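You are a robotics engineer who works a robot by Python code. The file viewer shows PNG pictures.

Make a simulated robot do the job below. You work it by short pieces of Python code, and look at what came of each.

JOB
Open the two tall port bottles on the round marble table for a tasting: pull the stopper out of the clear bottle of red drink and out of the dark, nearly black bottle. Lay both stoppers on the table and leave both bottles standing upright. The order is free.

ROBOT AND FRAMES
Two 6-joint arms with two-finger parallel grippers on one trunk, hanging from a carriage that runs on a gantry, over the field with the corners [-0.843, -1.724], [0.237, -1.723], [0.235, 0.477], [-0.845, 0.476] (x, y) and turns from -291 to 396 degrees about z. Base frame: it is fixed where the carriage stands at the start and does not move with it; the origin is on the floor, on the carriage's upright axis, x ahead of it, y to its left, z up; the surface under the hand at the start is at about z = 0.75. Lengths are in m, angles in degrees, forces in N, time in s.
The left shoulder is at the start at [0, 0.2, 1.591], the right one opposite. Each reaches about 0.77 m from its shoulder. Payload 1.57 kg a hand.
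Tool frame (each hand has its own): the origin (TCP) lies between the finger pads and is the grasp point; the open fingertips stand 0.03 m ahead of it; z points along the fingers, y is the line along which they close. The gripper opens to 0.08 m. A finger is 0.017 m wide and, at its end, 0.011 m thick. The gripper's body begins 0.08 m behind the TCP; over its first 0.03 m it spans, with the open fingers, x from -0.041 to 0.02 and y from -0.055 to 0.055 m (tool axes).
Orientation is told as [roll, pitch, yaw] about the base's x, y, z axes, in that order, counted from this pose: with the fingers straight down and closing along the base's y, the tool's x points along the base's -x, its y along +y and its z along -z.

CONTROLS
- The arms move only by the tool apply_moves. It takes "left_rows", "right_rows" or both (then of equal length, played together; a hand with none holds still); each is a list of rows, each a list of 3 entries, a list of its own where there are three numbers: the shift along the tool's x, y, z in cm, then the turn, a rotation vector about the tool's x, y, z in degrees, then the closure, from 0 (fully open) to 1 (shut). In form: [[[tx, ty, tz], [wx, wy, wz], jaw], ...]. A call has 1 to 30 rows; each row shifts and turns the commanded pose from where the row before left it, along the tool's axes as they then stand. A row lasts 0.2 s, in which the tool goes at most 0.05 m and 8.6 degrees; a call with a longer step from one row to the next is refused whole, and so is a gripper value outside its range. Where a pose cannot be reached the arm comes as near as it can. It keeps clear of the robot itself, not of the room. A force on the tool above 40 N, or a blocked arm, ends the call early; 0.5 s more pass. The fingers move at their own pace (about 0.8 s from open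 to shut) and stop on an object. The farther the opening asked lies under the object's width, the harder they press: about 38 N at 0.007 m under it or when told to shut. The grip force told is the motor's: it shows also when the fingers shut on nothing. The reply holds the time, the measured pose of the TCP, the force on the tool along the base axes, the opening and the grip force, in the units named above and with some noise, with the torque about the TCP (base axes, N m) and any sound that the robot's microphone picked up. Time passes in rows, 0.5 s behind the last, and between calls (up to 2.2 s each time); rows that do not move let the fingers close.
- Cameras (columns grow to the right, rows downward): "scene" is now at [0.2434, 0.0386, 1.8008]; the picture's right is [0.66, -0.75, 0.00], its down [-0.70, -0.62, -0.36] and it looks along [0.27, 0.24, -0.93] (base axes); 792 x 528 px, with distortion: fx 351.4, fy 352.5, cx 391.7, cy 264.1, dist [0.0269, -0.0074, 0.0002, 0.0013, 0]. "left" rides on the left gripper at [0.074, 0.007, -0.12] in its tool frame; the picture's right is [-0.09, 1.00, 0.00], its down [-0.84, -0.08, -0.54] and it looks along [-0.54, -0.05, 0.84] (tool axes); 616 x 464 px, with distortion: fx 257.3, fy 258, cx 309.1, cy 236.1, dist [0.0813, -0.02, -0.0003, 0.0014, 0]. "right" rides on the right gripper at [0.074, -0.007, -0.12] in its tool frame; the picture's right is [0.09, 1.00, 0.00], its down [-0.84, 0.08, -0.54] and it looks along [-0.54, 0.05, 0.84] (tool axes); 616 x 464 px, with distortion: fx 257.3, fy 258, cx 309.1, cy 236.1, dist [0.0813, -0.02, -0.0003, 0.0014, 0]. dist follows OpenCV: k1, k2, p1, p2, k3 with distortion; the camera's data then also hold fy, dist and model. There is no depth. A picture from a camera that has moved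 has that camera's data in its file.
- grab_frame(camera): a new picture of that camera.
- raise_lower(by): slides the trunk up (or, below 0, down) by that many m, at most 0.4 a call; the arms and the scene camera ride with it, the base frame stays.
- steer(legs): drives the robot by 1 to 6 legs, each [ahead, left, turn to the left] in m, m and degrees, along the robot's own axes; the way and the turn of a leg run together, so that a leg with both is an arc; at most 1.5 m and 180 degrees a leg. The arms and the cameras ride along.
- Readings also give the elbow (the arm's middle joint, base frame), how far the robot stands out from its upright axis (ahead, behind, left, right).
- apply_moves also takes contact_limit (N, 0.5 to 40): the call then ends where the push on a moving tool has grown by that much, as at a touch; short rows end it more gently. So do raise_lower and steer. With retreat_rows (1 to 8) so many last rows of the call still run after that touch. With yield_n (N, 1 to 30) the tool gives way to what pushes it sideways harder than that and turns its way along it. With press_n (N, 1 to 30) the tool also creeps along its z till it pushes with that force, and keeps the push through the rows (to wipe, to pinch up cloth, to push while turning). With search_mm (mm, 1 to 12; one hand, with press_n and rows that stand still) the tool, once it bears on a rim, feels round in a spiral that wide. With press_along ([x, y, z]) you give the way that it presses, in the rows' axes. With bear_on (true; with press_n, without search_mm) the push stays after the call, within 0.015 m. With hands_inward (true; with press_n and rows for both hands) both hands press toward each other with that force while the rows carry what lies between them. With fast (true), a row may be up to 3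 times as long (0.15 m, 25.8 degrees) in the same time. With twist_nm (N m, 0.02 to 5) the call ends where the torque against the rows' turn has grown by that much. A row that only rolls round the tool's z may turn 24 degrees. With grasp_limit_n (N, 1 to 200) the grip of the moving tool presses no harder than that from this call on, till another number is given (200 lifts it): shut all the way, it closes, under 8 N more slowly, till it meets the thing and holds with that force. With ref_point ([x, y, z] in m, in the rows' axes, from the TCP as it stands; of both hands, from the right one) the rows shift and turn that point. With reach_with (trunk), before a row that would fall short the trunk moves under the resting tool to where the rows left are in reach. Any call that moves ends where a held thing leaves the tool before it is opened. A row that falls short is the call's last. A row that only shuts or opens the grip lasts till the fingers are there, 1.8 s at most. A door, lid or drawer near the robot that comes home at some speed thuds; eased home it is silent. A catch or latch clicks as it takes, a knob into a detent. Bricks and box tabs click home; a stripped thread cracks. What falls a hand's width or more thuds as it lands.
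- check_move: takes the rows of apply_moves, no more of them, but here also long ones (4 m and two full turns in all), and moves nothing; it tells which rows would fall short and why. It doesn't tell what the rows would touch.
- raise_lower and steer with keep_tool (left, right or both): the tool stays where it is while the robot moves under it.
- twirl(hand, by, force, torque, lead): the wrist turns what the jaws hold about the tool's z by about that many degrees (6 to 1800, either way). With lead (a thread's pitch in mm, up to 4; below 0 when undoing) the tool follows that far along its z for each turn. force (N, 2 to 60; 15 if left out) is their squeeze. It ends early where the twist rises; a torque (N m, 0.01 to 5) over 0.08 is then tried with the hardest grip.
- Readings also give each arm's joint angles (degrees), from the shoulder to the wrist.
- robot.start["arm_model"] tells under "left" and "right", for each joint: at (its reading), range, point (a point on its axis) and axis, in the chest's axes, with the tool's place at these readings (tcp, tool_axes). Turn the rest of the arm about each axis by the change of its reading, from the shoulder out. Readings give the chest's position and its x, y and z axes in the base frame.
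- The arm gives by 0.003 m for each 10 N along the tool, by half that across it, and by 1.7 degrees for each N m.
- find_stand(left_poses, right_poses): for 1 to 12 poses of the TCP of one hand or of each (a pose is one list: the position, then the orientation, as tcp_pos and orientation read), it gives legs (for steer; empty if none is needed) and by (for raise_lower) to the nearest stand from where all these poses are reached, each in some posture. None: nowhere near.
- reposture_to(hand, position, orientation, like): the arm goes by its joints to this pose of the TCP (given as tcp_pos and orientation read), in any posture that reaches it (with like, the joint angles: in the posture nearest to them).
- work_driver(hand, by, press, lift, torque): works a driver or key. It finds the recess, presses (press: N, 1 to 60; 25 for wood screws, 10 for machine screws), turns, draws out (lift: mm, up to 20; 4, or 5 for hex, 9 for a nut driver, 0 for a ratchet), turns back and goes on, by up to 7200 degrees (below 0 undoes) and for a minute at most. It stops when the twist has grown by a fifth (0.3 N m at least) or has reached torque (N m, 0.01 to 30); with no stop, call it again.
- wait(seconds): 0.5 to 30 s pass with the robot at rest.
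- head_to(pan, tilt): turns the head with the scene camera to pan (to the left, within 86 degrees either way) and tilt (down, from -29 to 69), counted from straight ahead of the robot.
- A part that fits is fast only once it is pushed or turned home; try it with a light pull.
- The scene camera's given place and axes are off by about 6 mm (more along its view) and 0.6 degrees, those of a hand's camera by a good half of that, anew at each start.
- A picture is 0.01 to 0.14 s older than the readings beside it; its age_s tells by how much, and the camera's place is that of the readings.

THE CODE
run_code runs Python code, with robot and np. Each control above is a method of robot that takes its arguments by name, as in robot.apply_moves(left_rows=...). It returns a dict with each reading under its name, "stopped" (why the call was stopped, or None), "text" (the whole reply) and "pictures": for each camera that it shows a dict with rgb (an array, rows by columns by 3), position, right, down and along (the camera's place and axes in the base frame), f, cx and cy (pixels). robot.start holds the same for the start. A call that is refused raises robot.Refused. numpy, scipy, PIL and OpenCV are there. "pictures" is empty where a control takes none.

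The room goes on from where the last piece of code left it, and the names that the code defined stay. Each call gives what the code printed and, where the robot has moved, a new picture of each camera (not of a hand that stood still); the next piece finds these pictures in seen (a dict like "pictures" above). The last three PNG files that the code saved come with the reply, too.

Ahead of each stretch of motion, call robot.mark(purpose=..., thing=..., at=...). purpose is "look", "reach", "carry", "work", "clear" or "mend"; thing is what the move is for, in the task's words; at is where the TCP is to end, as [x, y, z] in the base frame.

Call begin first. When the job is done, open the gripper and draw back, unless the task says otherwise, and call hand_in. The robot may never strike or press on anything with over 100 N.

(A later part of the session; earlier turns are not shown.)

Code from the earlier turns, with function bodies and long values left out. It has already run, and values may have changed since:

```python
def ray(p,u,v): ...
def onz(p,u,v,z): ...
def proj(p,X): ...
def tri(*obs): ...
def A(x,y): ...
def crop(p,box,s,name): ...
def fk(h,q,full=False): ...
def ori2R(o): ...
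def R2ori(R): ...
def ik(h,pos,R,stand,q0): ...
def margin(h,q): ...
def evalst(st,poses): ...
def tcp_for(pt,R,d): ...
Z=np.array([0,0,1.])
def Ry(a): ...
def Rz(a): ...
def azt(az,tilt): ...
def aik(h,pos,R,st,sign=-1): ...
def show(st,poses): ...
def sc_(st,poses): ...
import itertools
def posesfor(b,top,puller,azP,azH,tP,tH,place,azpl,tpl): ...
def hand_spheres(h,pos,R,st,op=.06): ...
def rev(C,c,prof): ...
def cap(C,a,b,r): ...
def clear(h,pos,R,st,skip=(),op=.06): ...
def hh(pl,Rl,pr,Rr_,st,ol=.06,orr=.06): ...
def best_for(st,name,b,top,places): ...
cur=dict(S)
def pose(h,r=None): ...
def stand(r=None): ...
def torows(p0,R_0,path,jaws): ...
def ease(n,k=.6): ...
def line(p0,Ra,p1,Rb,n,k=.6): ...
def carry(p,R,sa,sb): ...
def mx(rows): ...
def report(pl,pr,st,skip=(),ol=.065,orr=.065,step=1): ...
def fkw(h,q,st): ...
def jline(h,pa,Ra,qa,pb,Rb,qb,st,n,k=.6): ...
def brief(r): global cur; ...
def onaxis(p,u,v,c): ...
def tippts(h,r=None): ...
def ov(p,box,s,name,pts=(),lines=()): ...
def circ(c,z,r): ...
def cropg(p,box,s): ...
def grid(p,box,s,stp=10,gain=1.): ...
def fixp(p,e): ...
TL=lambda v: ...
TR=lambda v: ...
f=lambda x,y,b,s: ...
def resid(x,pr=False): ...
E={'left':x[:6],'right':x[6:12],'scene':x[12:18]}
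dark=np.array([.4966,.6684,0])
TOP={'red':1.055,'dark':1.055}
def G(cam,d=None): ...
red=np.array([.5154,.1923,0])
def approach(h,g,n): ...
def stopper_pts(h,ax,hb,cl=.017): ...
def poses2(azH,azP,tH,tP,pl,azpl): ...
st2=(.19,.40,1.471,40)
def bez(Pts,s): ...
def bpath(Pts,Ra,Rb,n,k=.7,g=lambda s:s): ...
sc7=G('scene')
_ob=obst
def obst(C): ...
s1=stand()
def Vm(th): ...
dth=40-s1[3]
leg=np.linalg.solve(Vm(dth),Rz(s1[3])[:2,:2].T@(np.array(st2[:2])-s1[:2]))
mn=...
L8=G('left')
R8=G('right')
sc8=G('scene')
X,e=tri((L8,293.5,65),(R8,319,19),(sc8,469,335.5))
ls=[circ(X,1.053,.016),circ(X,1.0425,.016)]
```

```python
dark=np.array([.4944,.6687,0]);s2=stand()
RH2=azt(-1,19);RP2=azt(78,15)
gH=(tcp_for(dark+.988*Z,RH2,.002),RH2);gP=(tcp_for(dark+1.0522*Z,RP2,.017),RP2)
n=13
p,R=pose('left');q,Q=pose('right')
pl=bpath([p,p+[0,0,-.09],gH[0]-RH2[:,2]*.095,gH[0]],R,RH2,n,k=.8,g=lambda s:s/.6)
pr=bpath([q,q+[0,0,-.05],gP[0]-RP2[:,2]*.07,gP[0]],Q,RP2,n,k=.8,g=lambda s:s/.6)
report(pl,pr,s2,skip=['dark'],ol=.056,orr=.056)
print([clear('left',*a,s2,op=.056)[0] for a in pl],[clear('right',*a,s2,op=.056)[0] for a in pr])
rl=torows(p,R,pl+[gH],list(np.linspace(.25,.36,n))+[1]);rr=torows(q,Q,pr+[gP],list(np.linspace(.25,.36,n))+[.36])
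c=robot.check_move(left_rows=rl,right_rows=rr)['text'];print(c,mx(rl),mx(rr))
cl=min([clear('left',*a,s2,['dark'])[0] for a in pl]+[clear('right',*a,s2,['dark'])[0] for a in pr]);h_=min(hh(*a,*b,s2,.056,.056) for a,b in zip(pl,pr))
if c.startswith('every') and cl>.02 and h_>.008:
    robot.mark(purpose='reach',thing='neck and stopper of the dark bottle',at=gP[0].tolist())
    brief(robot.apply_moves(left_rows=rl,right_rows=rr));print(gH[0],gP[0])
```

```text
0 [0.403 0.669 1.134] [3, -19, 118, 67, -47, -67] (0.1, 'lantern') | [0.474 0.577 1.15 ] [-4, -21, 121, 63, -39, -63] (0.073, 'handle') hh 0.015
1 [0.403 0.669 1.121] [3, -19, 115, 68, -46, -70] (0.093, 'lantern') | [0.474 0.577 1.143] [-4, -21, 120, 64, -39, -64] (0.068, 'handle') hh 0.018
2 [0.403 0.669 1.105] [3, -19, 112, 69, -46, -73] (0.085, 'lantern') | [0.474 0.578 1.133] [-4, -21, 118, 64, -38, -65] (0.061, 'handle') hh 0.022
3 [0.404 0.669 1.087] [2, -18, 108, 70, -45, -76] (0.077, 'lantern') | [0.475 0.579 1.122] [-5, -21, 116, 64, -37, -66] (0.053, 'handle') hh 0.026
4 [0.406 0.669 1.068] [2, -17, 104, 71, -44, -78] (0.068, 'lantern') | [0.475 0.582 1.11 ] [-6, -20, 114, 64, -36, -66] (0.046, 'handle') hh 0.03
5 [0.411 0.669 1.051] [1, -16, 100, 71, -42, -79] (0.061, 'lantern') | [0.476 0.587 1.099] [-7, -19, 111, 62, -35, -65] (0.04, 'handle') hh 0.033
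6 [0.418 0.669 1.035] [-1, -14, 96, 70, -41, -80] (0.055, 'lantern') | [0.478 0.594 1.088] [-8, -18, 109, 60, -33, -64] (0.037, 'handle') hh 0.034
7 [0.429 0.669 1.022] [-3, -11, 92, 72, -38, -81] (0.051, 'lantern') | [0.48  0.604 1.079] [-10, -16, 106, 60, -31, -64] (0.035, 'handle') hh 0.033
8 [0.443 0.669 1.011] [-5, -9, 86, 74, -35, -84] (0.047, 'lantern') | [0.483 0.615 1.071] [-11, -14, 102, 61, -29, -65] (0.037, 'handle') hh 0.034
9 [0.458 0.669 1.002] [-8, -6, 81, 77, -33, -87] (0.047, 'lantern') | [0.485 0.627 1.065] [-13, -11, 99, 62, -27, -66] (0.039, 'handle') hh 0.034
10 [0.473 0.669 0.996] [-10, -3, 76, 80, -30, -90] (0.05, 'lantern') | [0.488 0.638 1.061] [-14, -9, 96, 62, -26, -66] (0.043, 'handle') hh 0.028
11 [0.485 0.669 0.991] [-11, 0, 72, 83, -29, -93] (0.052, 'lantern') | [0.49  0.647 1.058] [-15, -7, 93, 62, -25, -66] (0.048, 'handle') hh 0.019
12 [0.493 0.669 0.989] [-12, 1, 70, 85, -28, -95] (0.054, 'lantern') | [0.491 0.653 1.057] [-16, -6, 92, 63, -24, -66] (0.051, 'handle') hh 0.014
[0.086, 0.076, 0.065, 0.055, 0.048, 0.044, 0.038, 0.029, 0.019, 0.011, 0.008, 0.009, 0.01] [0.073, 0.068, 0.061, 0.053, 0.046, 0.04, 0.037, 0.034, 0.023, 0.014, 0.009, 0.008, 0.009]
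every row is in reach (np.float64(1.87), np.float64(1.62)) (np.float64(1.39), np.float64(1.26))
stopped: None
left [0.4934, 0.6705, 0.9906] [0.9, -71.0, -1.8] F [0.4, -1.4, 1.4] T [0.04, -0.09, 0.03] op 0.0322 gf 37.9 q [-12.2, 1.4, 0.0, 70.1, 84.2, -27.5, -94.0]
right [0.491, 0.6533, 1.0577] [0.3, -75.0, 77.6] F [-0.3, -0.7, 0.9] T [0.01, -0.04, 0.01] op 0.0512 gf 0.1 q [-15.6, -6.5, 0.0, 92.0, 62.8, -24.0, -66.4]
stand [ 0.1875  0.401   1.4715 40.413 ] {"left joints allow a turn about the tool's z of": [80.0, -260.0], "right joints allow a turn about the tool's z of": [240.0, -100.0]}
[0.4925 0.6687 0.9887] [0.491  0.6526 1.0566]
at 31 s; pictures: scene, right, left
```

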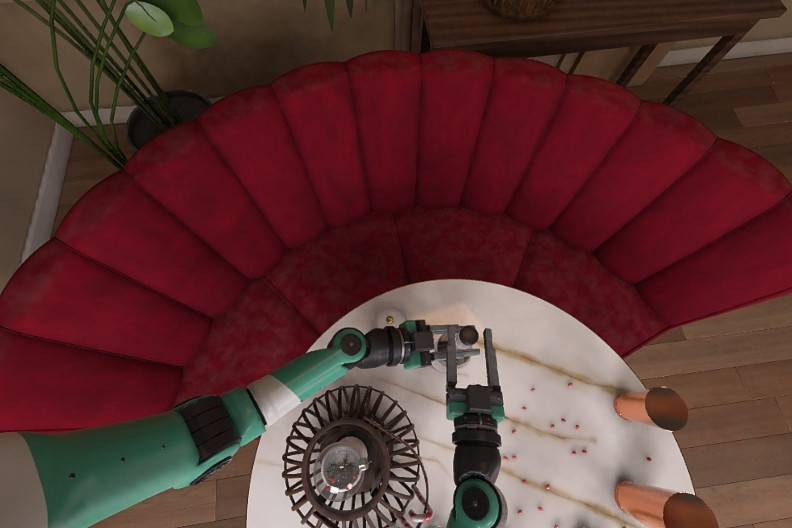

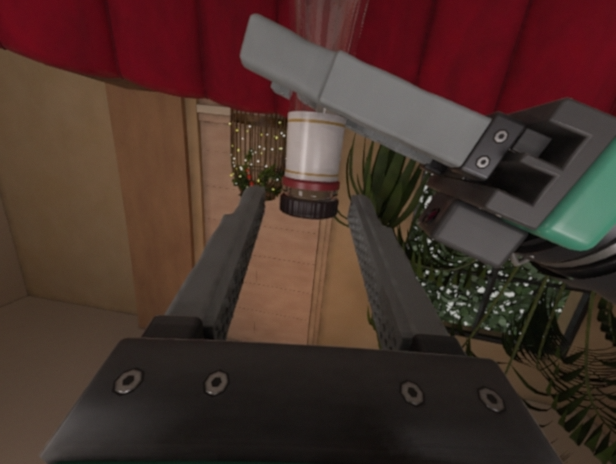

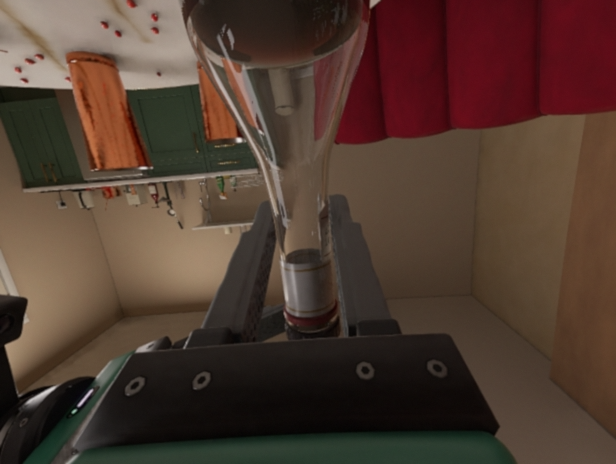

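```python
R9=G('right');sc9=G('scene')
p,R=pose('right');o=cur['right_opening']/2
pts=tippts('right')+[p+R@np.array([x,y*o,.017]) for y in(-1,1) for x in(-.0085,.0085)]
X,e=tri((R9,309,206),(sc9,469,335.3));print(X,e,(X-p)@R)
ls=[circ(dark+[0,.001,0],1.053,.016),circ(dark+[0,.001,0],1.0425,.016)]
ov(R9,(230,150,390,270),8,'a.png',pts,ls)
ov(sc9,(420,300,520,390),11,'b.png',pts,ls)
```

```text
[0.4962 0.6689 1.0464] [0.0013, 0.0013] [ 0.0067 -0.0018  0.0187]
at 31 s; pictures: a.png, b.png
```

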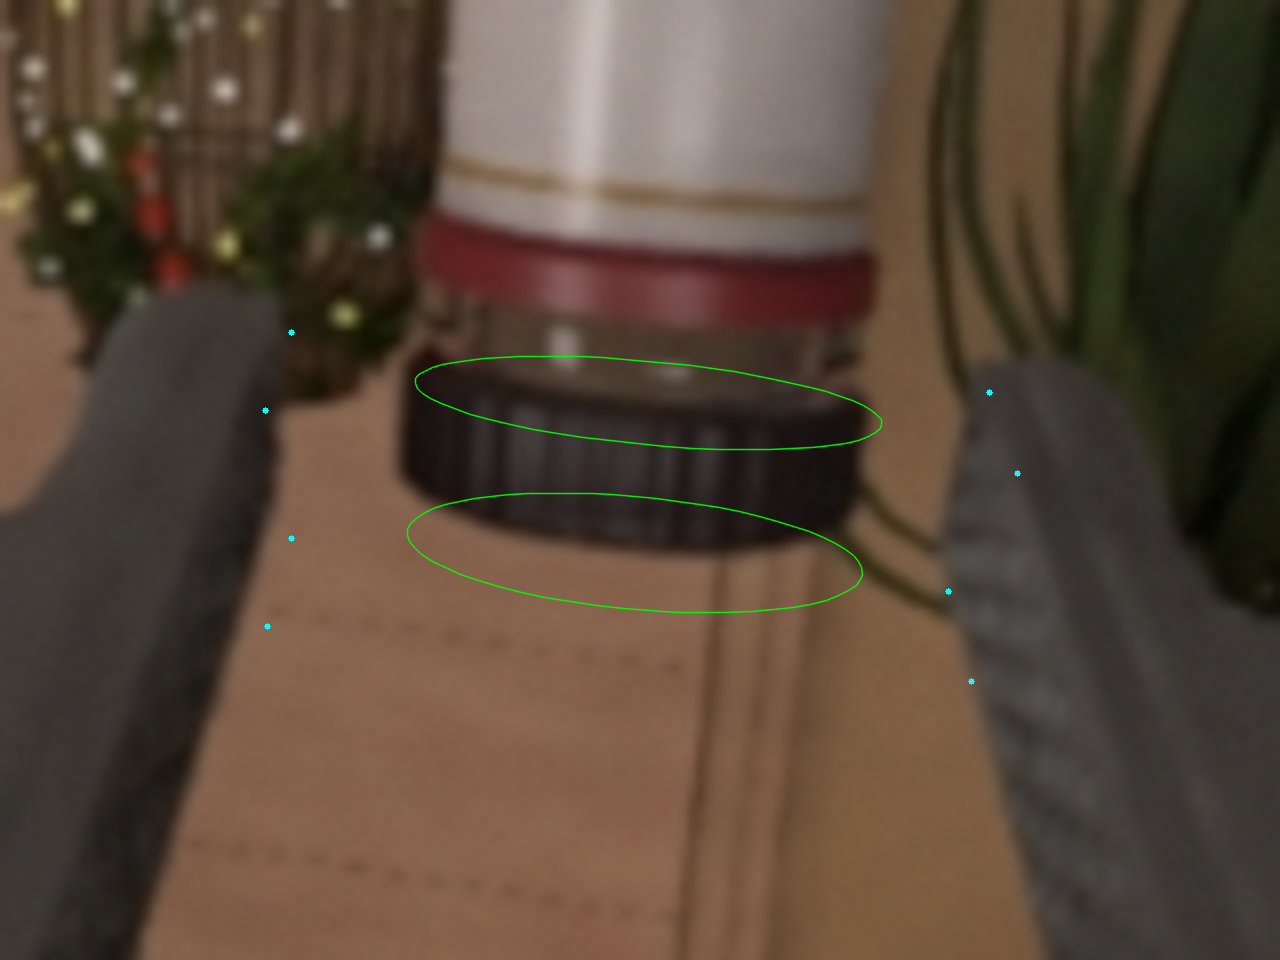

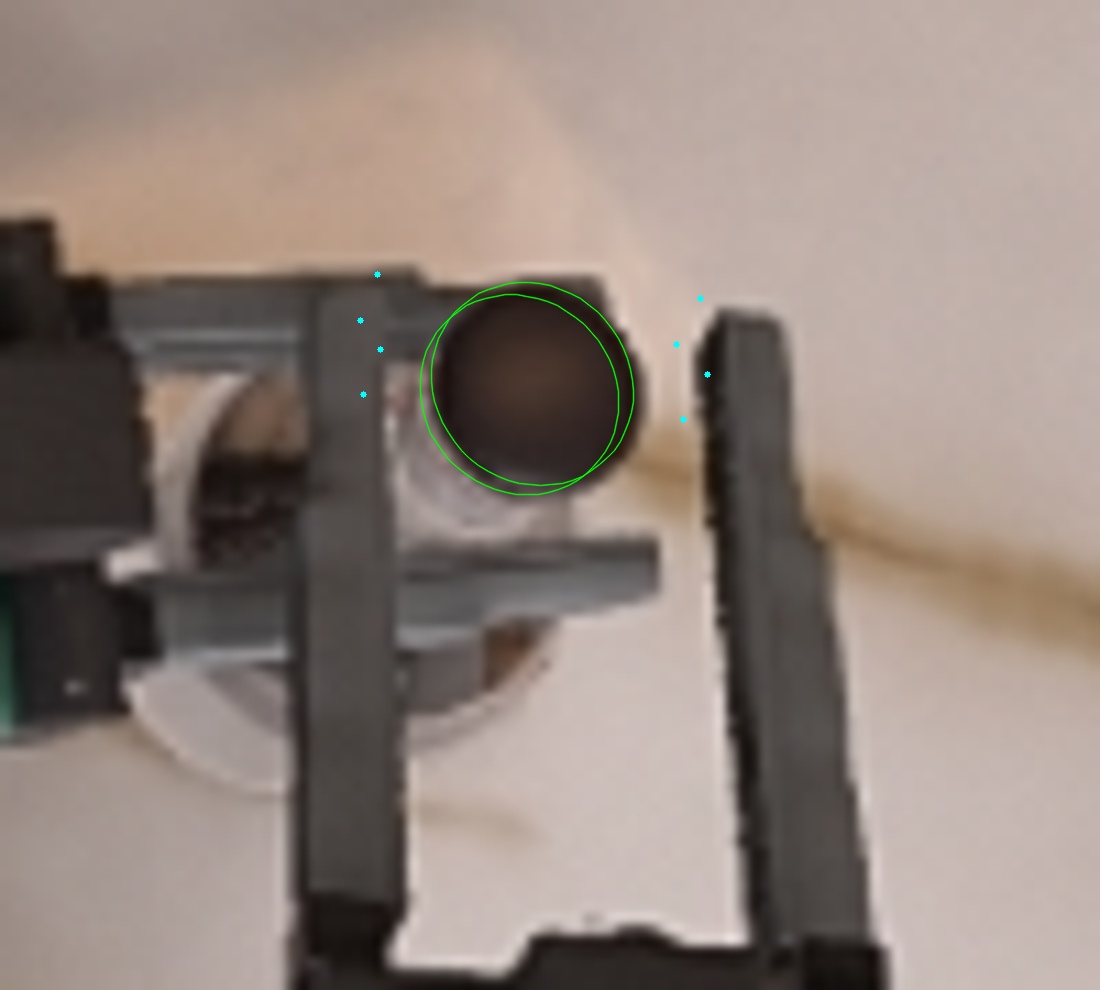

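```python
robot.mark(purpose='work',thing='stopper of the dark bottle',at=(pose('right')[0]+.04*Z).tolist())
brief(robot.apply_moves(right_rows=[[[0,0,0],[0,0,0],1]]))
if .026<cur['right_opening']<.037:
    p,R=pose('right');pg=p.copy()
    dz=np.cumsum([.002,.003,.003,.003,.004,.004,.004,.005,.006,.006])
    rr=torows(p,R,[(p+d*Z,R) for d in dz],[1]*len(dz))
    r=robot.apply_moves(right_rows=rr);brief(r)
```

```text
stopped: None
left [0.4935, 0.6704, 0.9906] [1.0, -70.9, -1.9] F [0.0, -3.0, 3.7] T [0.08, -0.08, 0.02] op 0.0322 gf 37.9 q [-12.2, 1.4, 0.0, 70.1, 83.9, -27.5, -93.8]
right [0.4909, 0.6532, 1.0577] [0.4, -75.1, 77.6] F [-1.8, 1.4, 0.5] T [0.03, 0.06, 0.01] op 0.0314 gf 38.4 q [-15.6, -6.5, 0.0, 92.0, 62.9, -24.1, -66.5]
stand [ 0.1875  0.401   1.4715 40.4211] {'left_mean force': [0.42, -1.69, 2.8], 'right_mean force': [-0.69, 0.25, 0.12], "right joints allow a turn about the tool's z of": [240.0, -100.0]}
stopped: None
left [0.4932, 0.6706, 0.9906] [0.9, -70.9, -1.9] F [-0.8, -1.9, 3.0] T [0.1, 0.02, 0.02] op 0.0322 gf 37.6 q [-12.1, 1.4, 0.0, 70.2, 84.0, -27.6, -93.9]
right [0.4931, 0.6522, 1.0971] [0.3, -75.0, 77.8] F [-1.0, 0.8, 0.7] T [0.02, 0.02, 0.01] op 0.0314 gf 38.2 q [-15.4, -7.6, 0.0, 103.0, 47.0, -29.9, -48.9]
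stand [ 0.1875  0.401   1.4715 40.4211] {"right joints allow a turn about the tool's z of": [220.0, -120.0], 'heard': 'pop'}
at 34 s; pictures: scene, right
```

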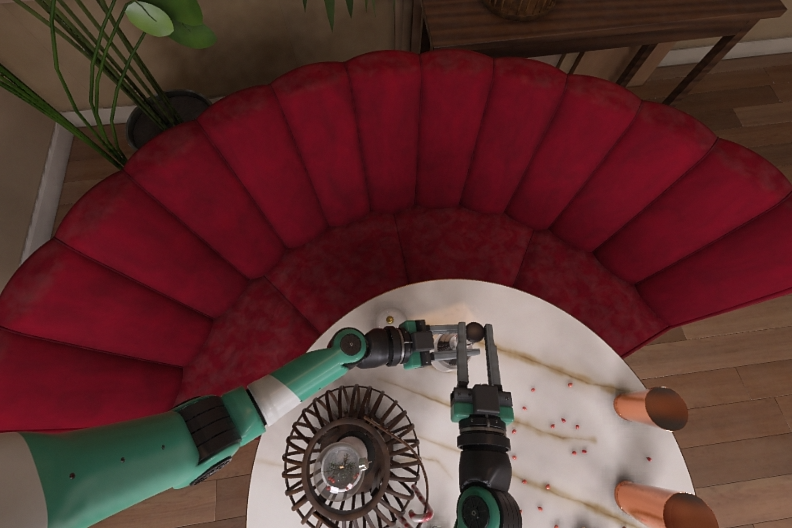

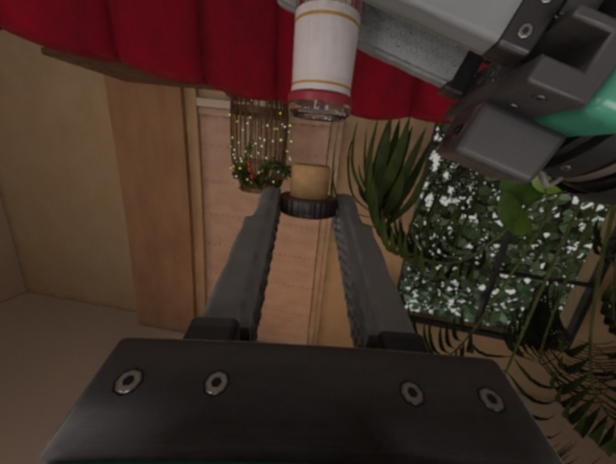

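```python
s2=stand();p,R=pose('right');q,Q=pose('left')
best=[]
n=16
back=q-Q[:,2]*.085;endH=np.array([.395,.672,1.10])
pl=[(q,Q)]+bpath([q,back,back+[-.015,0,.01],endH],Q,azt(-1,15),n-4,k=.5);pl+= [pl[-1]]*4
for spot,az,a,b in itertools.product([(.525,.47),(.535,.47),(.53,.45)],[65,78],[.45,.6],[1.8,2.2]):
    endR=np.array([*spot,.7955]);Rp=azt(az,83)
    pr=[(p,R)]+bpath([p,p+[.025,-.11,0],endR+[.005,.03,.15],endR],R,Rp,n,k=.8,g=lambda s:a*s+(1-a)*s**b)
    m=sc_(s2,[('right',*x) for x in pr]);c=min(clear('right',*x,s2,['dark'],op=.032) for x in pr)
    best.append((round(min(m/100,c[0]),3),round(m,1),c,spot,az,a,b,pr))
best.sort(key=lambda x:-x[0]);print(*[b[:-1] for b in best[:8]],sep='\n')
pr=best[0][-1]
report(pl,pr,s2,ol=.08,orr=.032)
rl=torows(q,Q,pl,[0]*(n+1));rr=torows(p,R,pr,[1]*(n+1))
c=robot.check_move(left_rows=rl,right_rows=rr)['text'];print(mx(rl),mx(rr),c)
ov(sc7,(300,200,480,380),6,'a.png',[],[circ(best[0][3],.75,.03)])
```

```text
(-0.007, -0.7, (0.032, 'handle'), (0.525, 0.47), 65, 0.45, 2.2)
(-0.013, -1.3, (0.04, 'handle'), (0.535, 0.47), 65, 0.45, 2.2)
(-0.025, -2.5, (0.031, 'handle'), (0.53, 0.45), 65, 0.45, 2.2)
(-0.032, -3.2, (0.035, 'handle'), (0.525, 0.47), 65, 0.6, 2.2)
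(-0.033, -3.3, (0.035, 'handle'), (0.525, 0.47), 65, 0.45, 1.8)
(-0.037, -3.7, (0.042, 'handle'), (0.535, 0.47), 65, 0.6, 2.2)
(-0.038, -3.8, (0.043, 'handle'), (0.535, 0.47), 65, 0.45, 1.8)
(-0.041, -4.1, (0.032, 'handle'), (0.525, 0.47), 78, 0.45, 2.2)
0 [0.493 0.671 0.991] [-12, 1, 70, 83, -28, -93] (0.019, 'dark') | [0.493 0.652 1.097] [-15, -7, 103, 48, -30, -50] (0.026, 'dark') hh 0.049
1 [0.482 0.671 0.995] [-10, -1, 74, 81, -29, -92] (0.019, 'dark') | [0.495 0.646 1.097] [-14, -8, 104, 47, -32, -49] (0.025, 'dark') hh 0.055
2 [0.468 0.671 1.   ] [-9, -4, 78, 80, -31, -90] (0.019, 'dark') | [0.497 0.635 1.096] [-12, -9, 106, 47, -34, -49] (0.024, 'dark') hh 0.064
3 [0.453 0.671 1.006] [-6, -7, 82, 78, -34, -89] (0.023, 'dark') | [0.501 0.62  1.092] [-9, -11, 108, 47, -38, -49] (0.021, 'dark') hh 0.066
4 [0.438 0.671 1.012] [-4, -9, 86, 77, -36, -88] (0.03, 'dark') | [0.505 0.602 1.085] [-6, -12, 110, 47, -41, -50] (0.022, 'dark') hh 0.055
5 [0.425 0.672 1.02 ] [-2, -12, 90, 77, -39, -87] (0.039, 'dark') | [0.509 0.584 1.073] [-2, -14, 111, 46, -45, -50] (0.033, 'dark') hh 0.047
6 [0.415 0.672 1.029] [0, -13, 93, 76, -41, -86] (0.047, 'dark') | [0.513 0.565 1.055] [1, -15, 110, 45, -49, -51] (0.051, 'dark') hh 0.05
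7 [0.407 0.672 1.039] [2, -15, 97, 74, -43, -84] (0.053, 'dark') | [0.517 0.547 1.031] [4, -15, 109, 42, -52, -51] (0.052, 'handle') hh 0.067
8 [0.402 0.672 1.051] [3, -16, 100, 73, -45, -82] (0.057, 'dark') | [0.52  0.531 1.003] [5, -14, 106, 38, -54, -50] (0.051, 'handle') hh 0.097
9 [0.399 0.672 1.064] [4, -17, 104, 71, -47, -79] (0.06, 'dark') | [0.523 0.517 0.97 ] [5, -13, 101, 33, -55, -48] (0.048, 'handle') hh 0.116
10 [0.397 0.672 1.077] [5, -18, 107, 70, -48, -76] (0.063, 'dark') | [0.525 0.505 0.936] [5, -11, 95, 27, -56, -44] (0.035, 'handle') hh 0.125
11 [0.396 0.672 1.09 ] [5, -18, 111, 68, -49, -74] (0.068, 'dark') | [0.526 0.495 0.902] [3, -8, 88, 21, -56, -40] (0.032, 'handle') hh 0.141
12 [0.395 0.672 1.1  ] [5, -19, 113, 66, -50, -71] (0.073, 'dark') | [0.526 0.486 0.87 ] [1, -4, 79, 16, -55, -35] (0.039, 'handle') hh 0.162
13 [0.395 0.672 1.1  ] [5, -19, 113, 66, -50, -71] (0.073, 'dark') | [0.526 0.48  0.843] [-1, 1, 69, 11, -54, -30] (0.044, 'handle') hh 0.165
14 [0.395 0.672 1.1  ] [5, -19, 113, 66, -50, -71] (0.073, 'dark') | [0.526 0.475 0.82 ] [-3, 6, 58, 7, -52, -27] (0.052, 'handle') hh 0.157
15 [0.395 0.672 1.1  ] [5, -19, 113, 66, -50, -71] (0.073, 'dark') | [0.525 0.472 0.805] [-4, 11, 47, 5, -49, -24] (0.049, 'handle') hh 0.153
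16 [0.395 0.672 1.1  ] [5, -19, 113, 66, -50, -71] (0.073, 'dark') | [0.525 0.47  0.796] [-5, 15, 38, 3, -46, -22] (0.049, 'handle') hh 0.151
(np.float64(1.6), np.float64(0.44)) (np.float64(3.64), np.float64(7.13)) every row is in reach
at 34 s; pictures: scene, a.png
```

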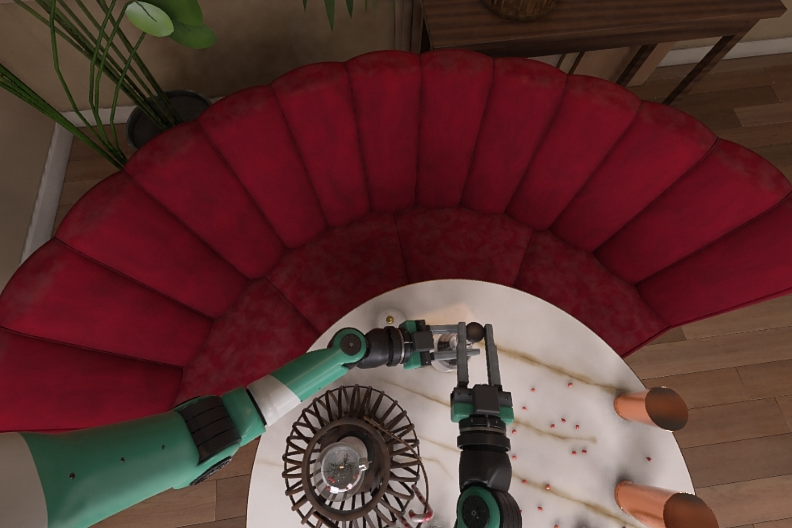

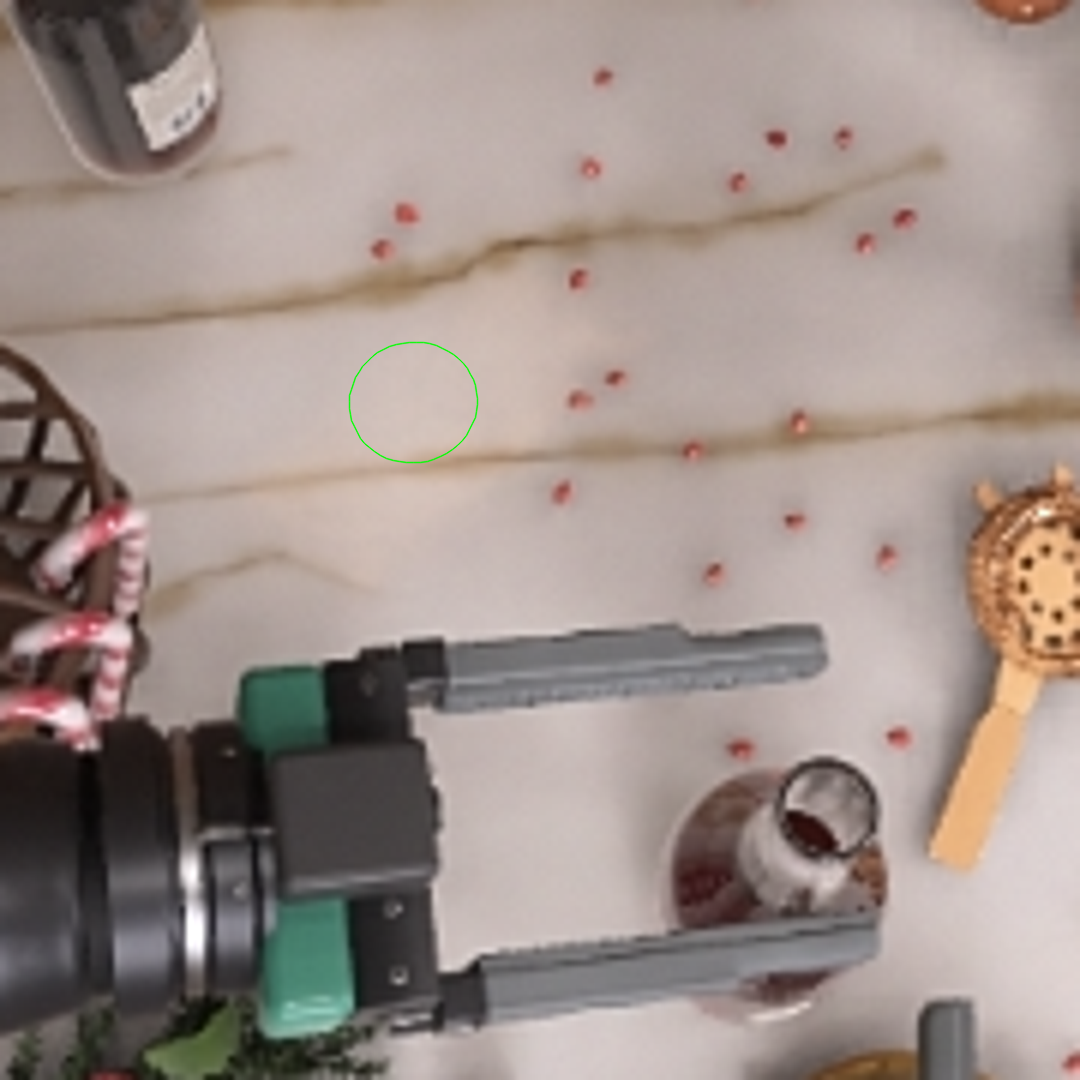

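```python
best=[]
for spot,az,a,b in itertools.product([(.535,.475),(.54,.48)],[60,66,72],[.1,.2,.3],[2,2.4]):
    endR=np.array([*spot,.796]);Rp=azt(az,83)
    pr=[(p,R)]+bpath([p,p+[.03,-.11,0],endR+[.012,.03,.15],endR],R,Rp,n,k=.8,g=lambda s:a*s+(1-a)*s**b)
    m=sc_(s2,[('right',*x) for x in pr]);c=min(clear('right',*x,s2,['dark'],op=.032) for x in pr)
    if mx(torows(p,R,pr,[1]*(n+1)))[1]<8.5: best.append((round(min(m/100,c[0]),3),round(m,1),c,spot,az,a,b,pr))
best.sort(key=lambda x:-x[0]);print(*[b[:-1] for b in best[:5]],sep='\n')
pr=best[0][-1]
rr=torows(p,R,pr,[1]*(n+1))
c=robot.check_move(left_rows=rl,right_rows=rr)['text'];print(mx(rl),mx(rr),c,min(hh(*a,*b,s2,.08,.032) for a,b in zip(pl,pr)),min(clear('right',*x,s2,op=.032) for x in pr))
if c.startswith('every') and best[0][0]>=.02:
    robot.mark(purpose='carry',thing='stopper of the dark bottle',at=[*best[0][3],.787])
    brief(robot.apply_moves(left_rows=rl,right_rows=rr))
```

```text
(0.045, 4.8, (0.045, 'handle'), (0.54, 0.48), 60, 0.2, 2.4)
(0.042, 4.2, (0.043, 'handle'), (0.54, 0.48), 66, 0.1, 2.4)
(0.04, 4.5, (0.04, 'handle'), (0.535, 0.475), 60, 0.2, 2.4)
(0.038, 4.0, (0.038, 'handle'), (0.535, 0.475), 66, 0.1, 2.4)
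(0.035, 3.5, (0.047, 'handle'), (0.54, 0.48), 60, 0.3, 2.4)
(np.float64(1.6), np.float64(0.44)) (np.float64(3.61), np.float64(8.18)) every row is in reach 0.049 (0.021, 'dark')
stopped: None
left [0.3945, 0.6712, 1.0983] [-1.3, -75.0, 0.4] F [0.4, 0.5, -0.3] T [-0.01, 0.0, -0.02] op 0.0803 gf 0.1 q [5.3, -18.9, 0.0, 112.6, 66.8, -49.9, -71.3]
right [0.5384, 0.4822, 0.7954] [-0.1, -7.1, 59.6] F [0.1, 1.0, 0.0] T [0.02, -0.04, -0.01] op 0.0314 gf 38.1 q [-4.6, 20.1, 0.0, 29.5, 2.6, -42.7, -16.6]
stand [ 0.1891  0.4021  1.4719 40.4167] {"left joints allow a turn about the tool's z of": [100.0, -240.0], "right joints allow a turn about the tool's z of": [190.0, -150.0]}
at 39 s; pictures: scene, right, left
```

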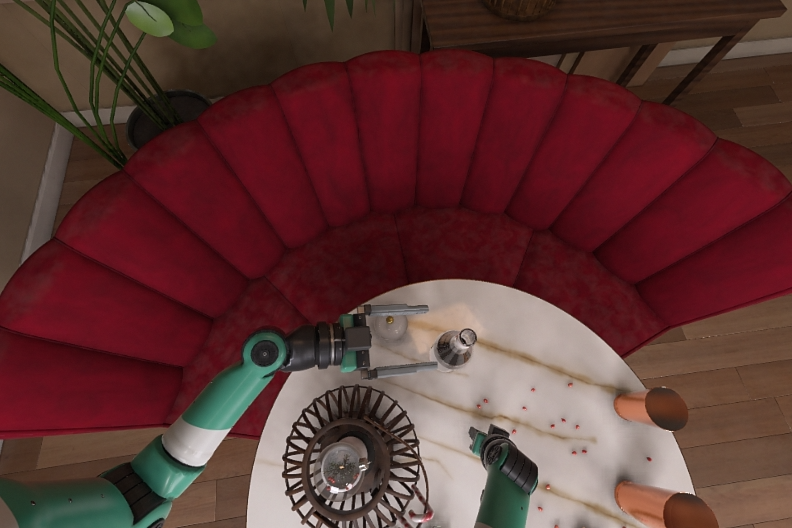

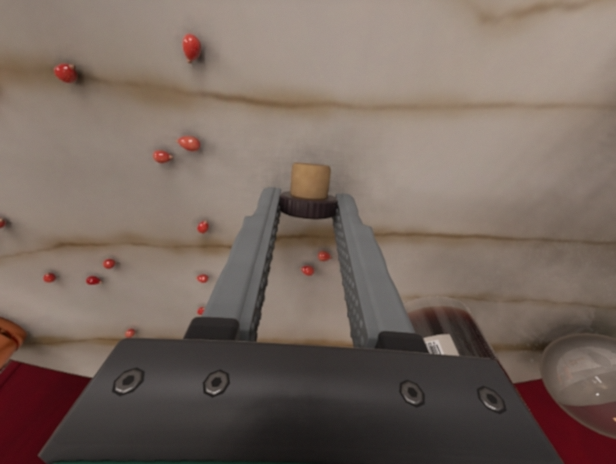

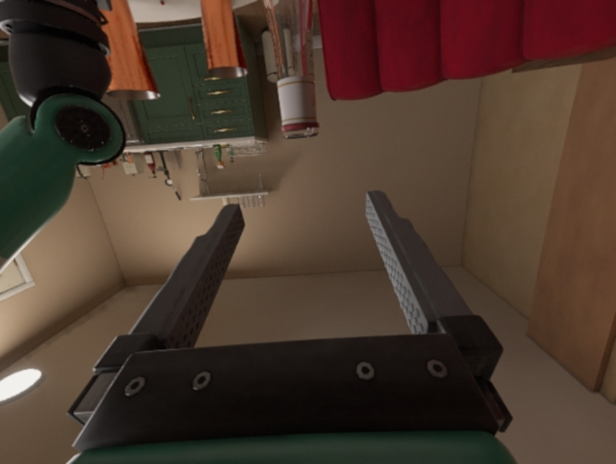

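```python
p,R=pose('right');hv=np.array([-.69,-.73,0])
path=[(p+hv*a-d*Z,R) for a,d in((.005,.0015),(.010,.003),(.014,.005),(.015,.007),(.015,.0085),(.015,.010),(.015,.0115),(.015,.013))]
rr=torows(p,R,path,[1]*len(path))
c=robot.check_move(right_rows=rr)['text'];print(c,[aik('right',*x,stand())[0] for x in path[-3:]],clear('right',*path[-1],stand(),op=.06))
if c.startswith('every'):
    r=robot.apply_moves(right_rows=rr,contact_limit=2.5);brief(r)
```

```text
every row is in reach [array([ -4.9042,  20.1128,   0.    ,  24.6965,   2.6847, -37.9325,
       -16.2915]), array([ -4.9042,  21.6756,   0.    ,  20.9395,   2.8256, -35.7408,
       -16.4674]), None] (0.047, 'handle')
stopped: stopped in row 8 (right hand): the force on the tool changed by as much as was asked; the commanded pose now lies on the row's line, as far along as the tool got
left [0.3947, 0.6713, 1.0983] [-1.3, -75.0, 0.4] F [-0.1, 0.1, 0.5] T [0.02, 0.01, -0.02] op 0.0803 gf 0.0 q [5.3, -18.9, 0.0, 112.6, 66.8, -49.9, -71.3]
right [0.5276, 0.4682, 0.787] [-0.1, -7.1, 59.6] F [-0.4, -0.5, 1.3] T [0.0, 0.02, 0.01] op 0.0314 gf 37.6 q [-4.4, 18.9, 0.0, 27.8, 2.9, -39.9, -17.0]
stand [ 0.1892  0.4021  1.4718 40.4211] {"right joints allow a turn about the tool's z of": [190.0, -150.0], 'stopped in row 8 (right hand)': "the force on the tool changed by as much as was asked; the commanded pose now lies on the row's line, as far along as the tool got"}
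at 42 s; pictures: scene, right
```

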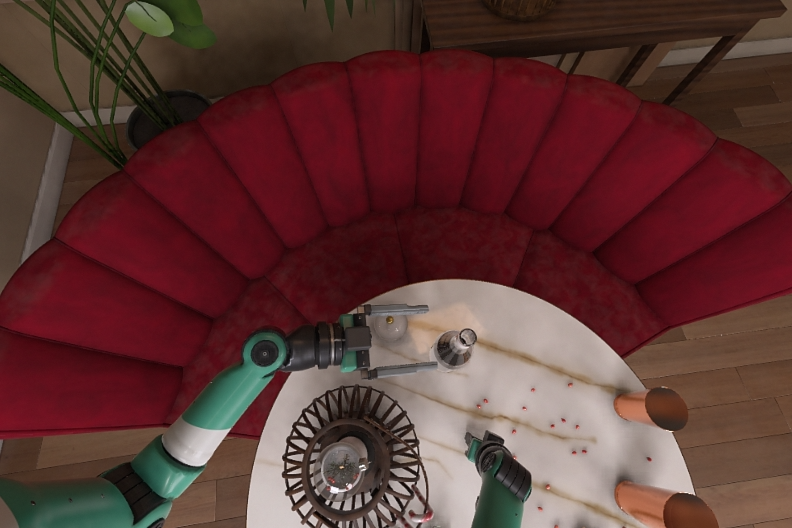

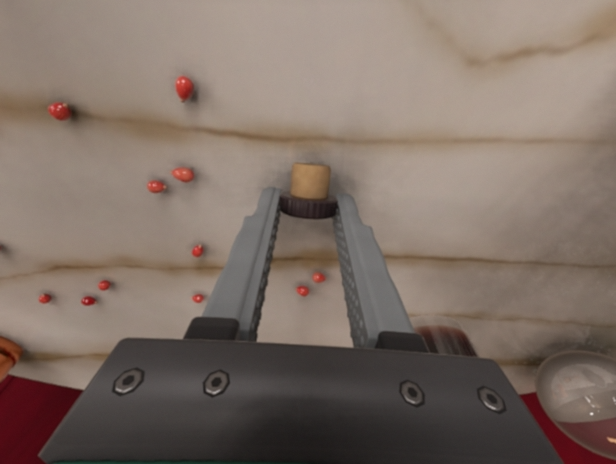

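```python
p,R=pose('right');s2=stand();n=9
end=np.array([.585,.505,.97])
pr=[(p,R)]+bpath([p,p+[0,0,.07],p+[.035,.02,.13],end],R,azt(55,42),n,k=.7,g=lambda s:1-(1-s)**1.15)
report([pose('left')]*(n+1),pr,s2,ol=.08,orr=.08)
rr=torows(p,R,pr,[.3,.3,.2,.1]+[0]*(n-3))
c=robot.check_move(right_rows=rr)['text'];print(c,mx(rr))
if c.startswith('every') and mx(rr)[1]<8.6 and min(clear('right',*x,s2,op=.08)[0] for x in pr)>.025:
    robot.mark(purpose='clear',thing='stopper of the dark bottle',at=end.tolist())
    brief(robot.apply_moves(right_rows=rr))
```

```text
0 [0.395 0.671 1.098] [5, -19, 113, 67, -50, -71] (0.073, 'dark') | [0.528 0.468 0.787] [-5, 18, 30, 3, -41, -17] (0.047, 'handle') hh 0.154
1 [0.395 0.671 1.098] [5, -19, 113, 67, -50, -71] (0.073, 'dark') | [0.528 0.468 0.798] [-4, 11, 44, 3, -46, -17] (0.044, 'handle') hh 0.155
2 [0.395 0.671 1.098] [5, -19, 113, 67, -50, -71] (0.073, 'dark') | [0.53  0.469 0.818] [-3, 5, 58, 4, -49, -18] (0.044, 'handle') hh 0.158
3 [0.395 0.671 1.098] [5, -19, 113, 67, -50, -71] (0.073, 'dark') | [0.535 0.472 0.843] [-2, -1, 71, 6, -50, -19] (0.044, 'handle') hh 0.165
4 [0.395 0.671 1.098] [5, -19, 113, 67, -50, -71] (0.073, 'dark') | [0.543 0.477 0.871] [0, -5, 80, 9, -50, -22] (0.044, 'handle') hh 0.166
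5 [0.395 0.671 1.098] [5, -19, 113, 67, -50, -71] (0.073, 'dark') | [0.553 0.484 0.899] [2, -8, 87, 13, -48, -24] (0.05, 'handle') hh 0.154
6 [0.395 0.671 1.098] [5, -19, 113, 67, -50, -71] (0.073, 'dark') | [0.565 0.491 0.925] [4, -10, 92, 16, -46, -27] (0.054, 'handle') hh 0.146
7 [0.395 0.671 1.098] [5, -19, 113, 67, -50, -71] (0.073, 'dark') | [0.574 0.497 0.946] [5, -11, 95, 20, -44, -29] (0.058, 'handle') hh 0.141
8 [0.395 0.671 1.098] [5, -19, 113, 67, -50, -71] (0.073, 'dark') | [0.581 0.502 0.961] [5, -11, 96, 22, -43, -31] (0.062, 'handle') hh 0.138
9 [0.395 0.671 1.098] [5, -19, 113, 67, -50, -71] (0.073, 'dark') | [0.585 0.505 0.97 ] [6, -11, 98, 22, -43, -31] (0.065, 'handle') hh 0.137
every row is in reach (np.float64(3.09), np.float64(6.6))
stopped: None
left [0.3946, 0.6713, 1.0984] [-1.3, -75.0, 0.4] F [-0.2, 0.6, 0.0] T [0.01, 0.0, 0.0] op 0.0803 gf 0.0 q [5.3, -18.9, 0.0, 112.6, 66.8, -49.9, -71.3]
right [0.5871, 0.5073, 0.9699] [-0.1, -48.0, 55.2] F [-0.3, 0.2, -0.5] T [0.01, -0.01, -0.01] op 0.0801 gf 0.0 q [5.6, -10.3, 0.0, 97.0, 22.4, -42.8, -30.8]
stand [ 0.1892  0.4021  1.4719 40.4211] {"right joints allow a turn about the tool's z of": [200.0, -140.0]}
at 45 s; pictures: scene, right
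```

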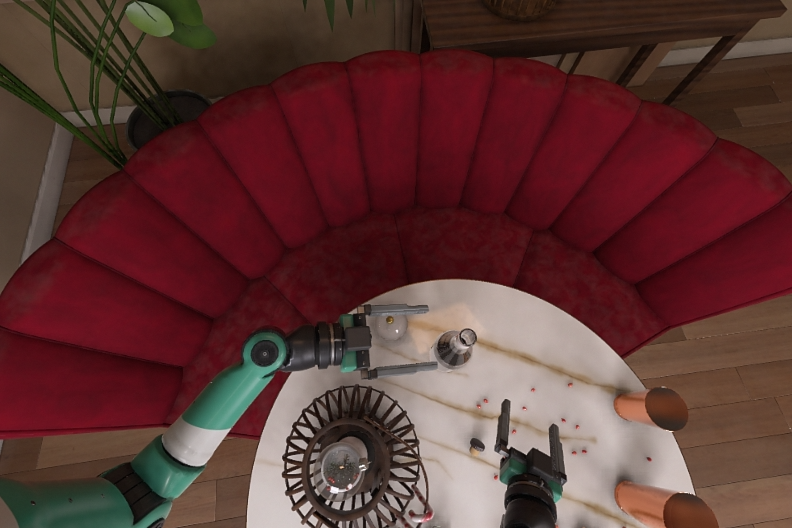

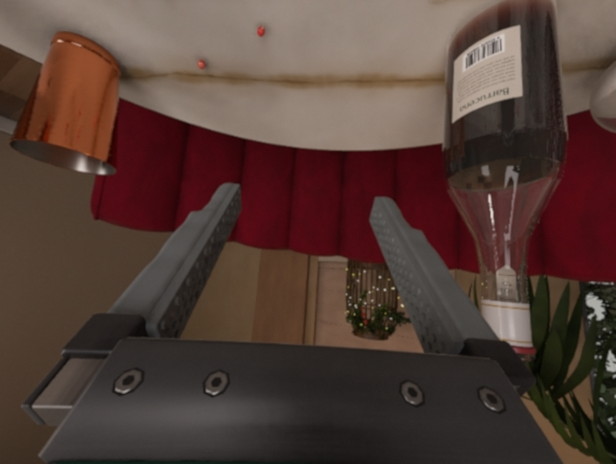

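```python
scA=G('scene');print('dark stopper',onz(scA,477,445,.765),'dark mouth',onz(scA,468.5,336,1.043))
robot.mark(purpose='look',thing='clear bottle of red drink and its stopper',at=cur['right_tcp_pos'])
brief(robot.head_to(pan=-65,tilt=68.7))
f_=robot.grab_frame(camera='scene');scB=fixp(f_['pictures']['scene'],E['scene'])
print(proj(scB,[red+1.043*Z,red+.75*Z,[.3765,.176,.765]]))
ov(scB,(200,100,792,528),2,'a.png',[],[circ(red,1.043,.018),circ(dark,1.043,.018),circ((.3765,.176),.765,.03)])
```

```text
dark stopper [0.5283 0.4598 0.765 ] dark mouth [0.497  0.6682 1.043 ]
stopped: None
left [0.3946, 0.6713, 1.0984] [-1.3, -75.0, 0.4] F [0.2, -0.1, -0.4] T [-0.01, -0.01, 0.0] op 0.0803 gf 0.0 q [5.3, -18.9, 0.0, 112.6, 66.8, -49.9, -71.3]
right [0.5869, 0.5072, 0.9695] [-0.1, -48.0, 55.3] F [-0.1, -0.2, 0.6] T [-0.02, -0.02, -0.03] op 0.0801 gf 0.1 q [5.6, -10.3, 0.0, 97.0, 22.5, -42.8, -30.9]
stand [ 0.1892  0.4021  1.4719 40.4211] {}
[[514.2923 260.8302]
 [478.7816 300.2965]
 [513.1789 344.8463]]
at 47 s; pictures: scene, a.png
```

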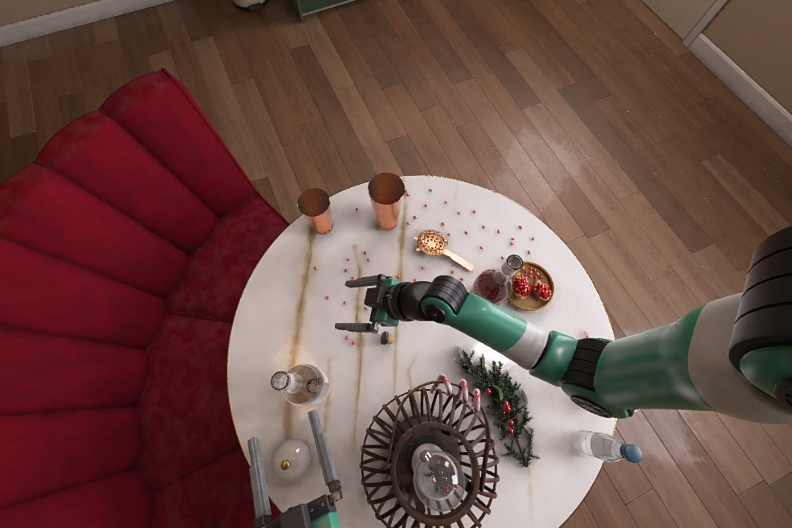

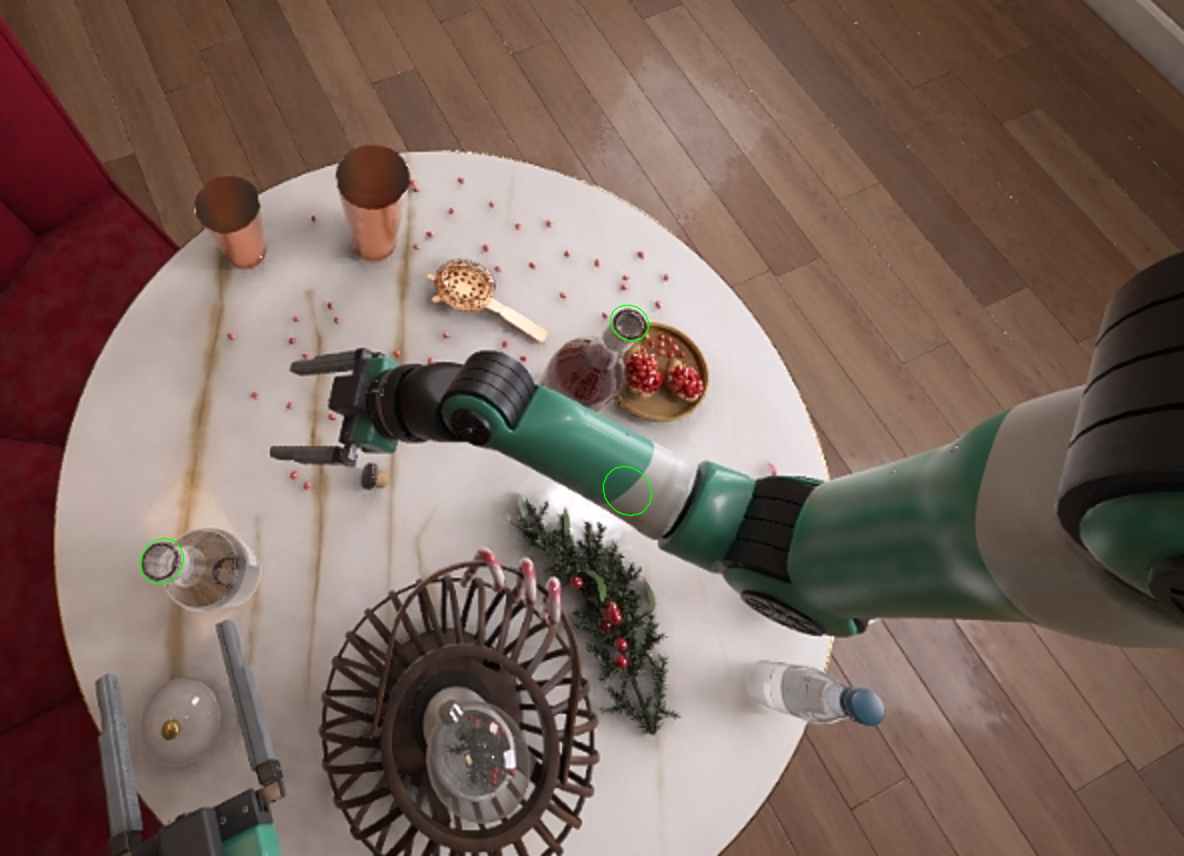

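Request:
hand_in()

```text
Handed in.
```

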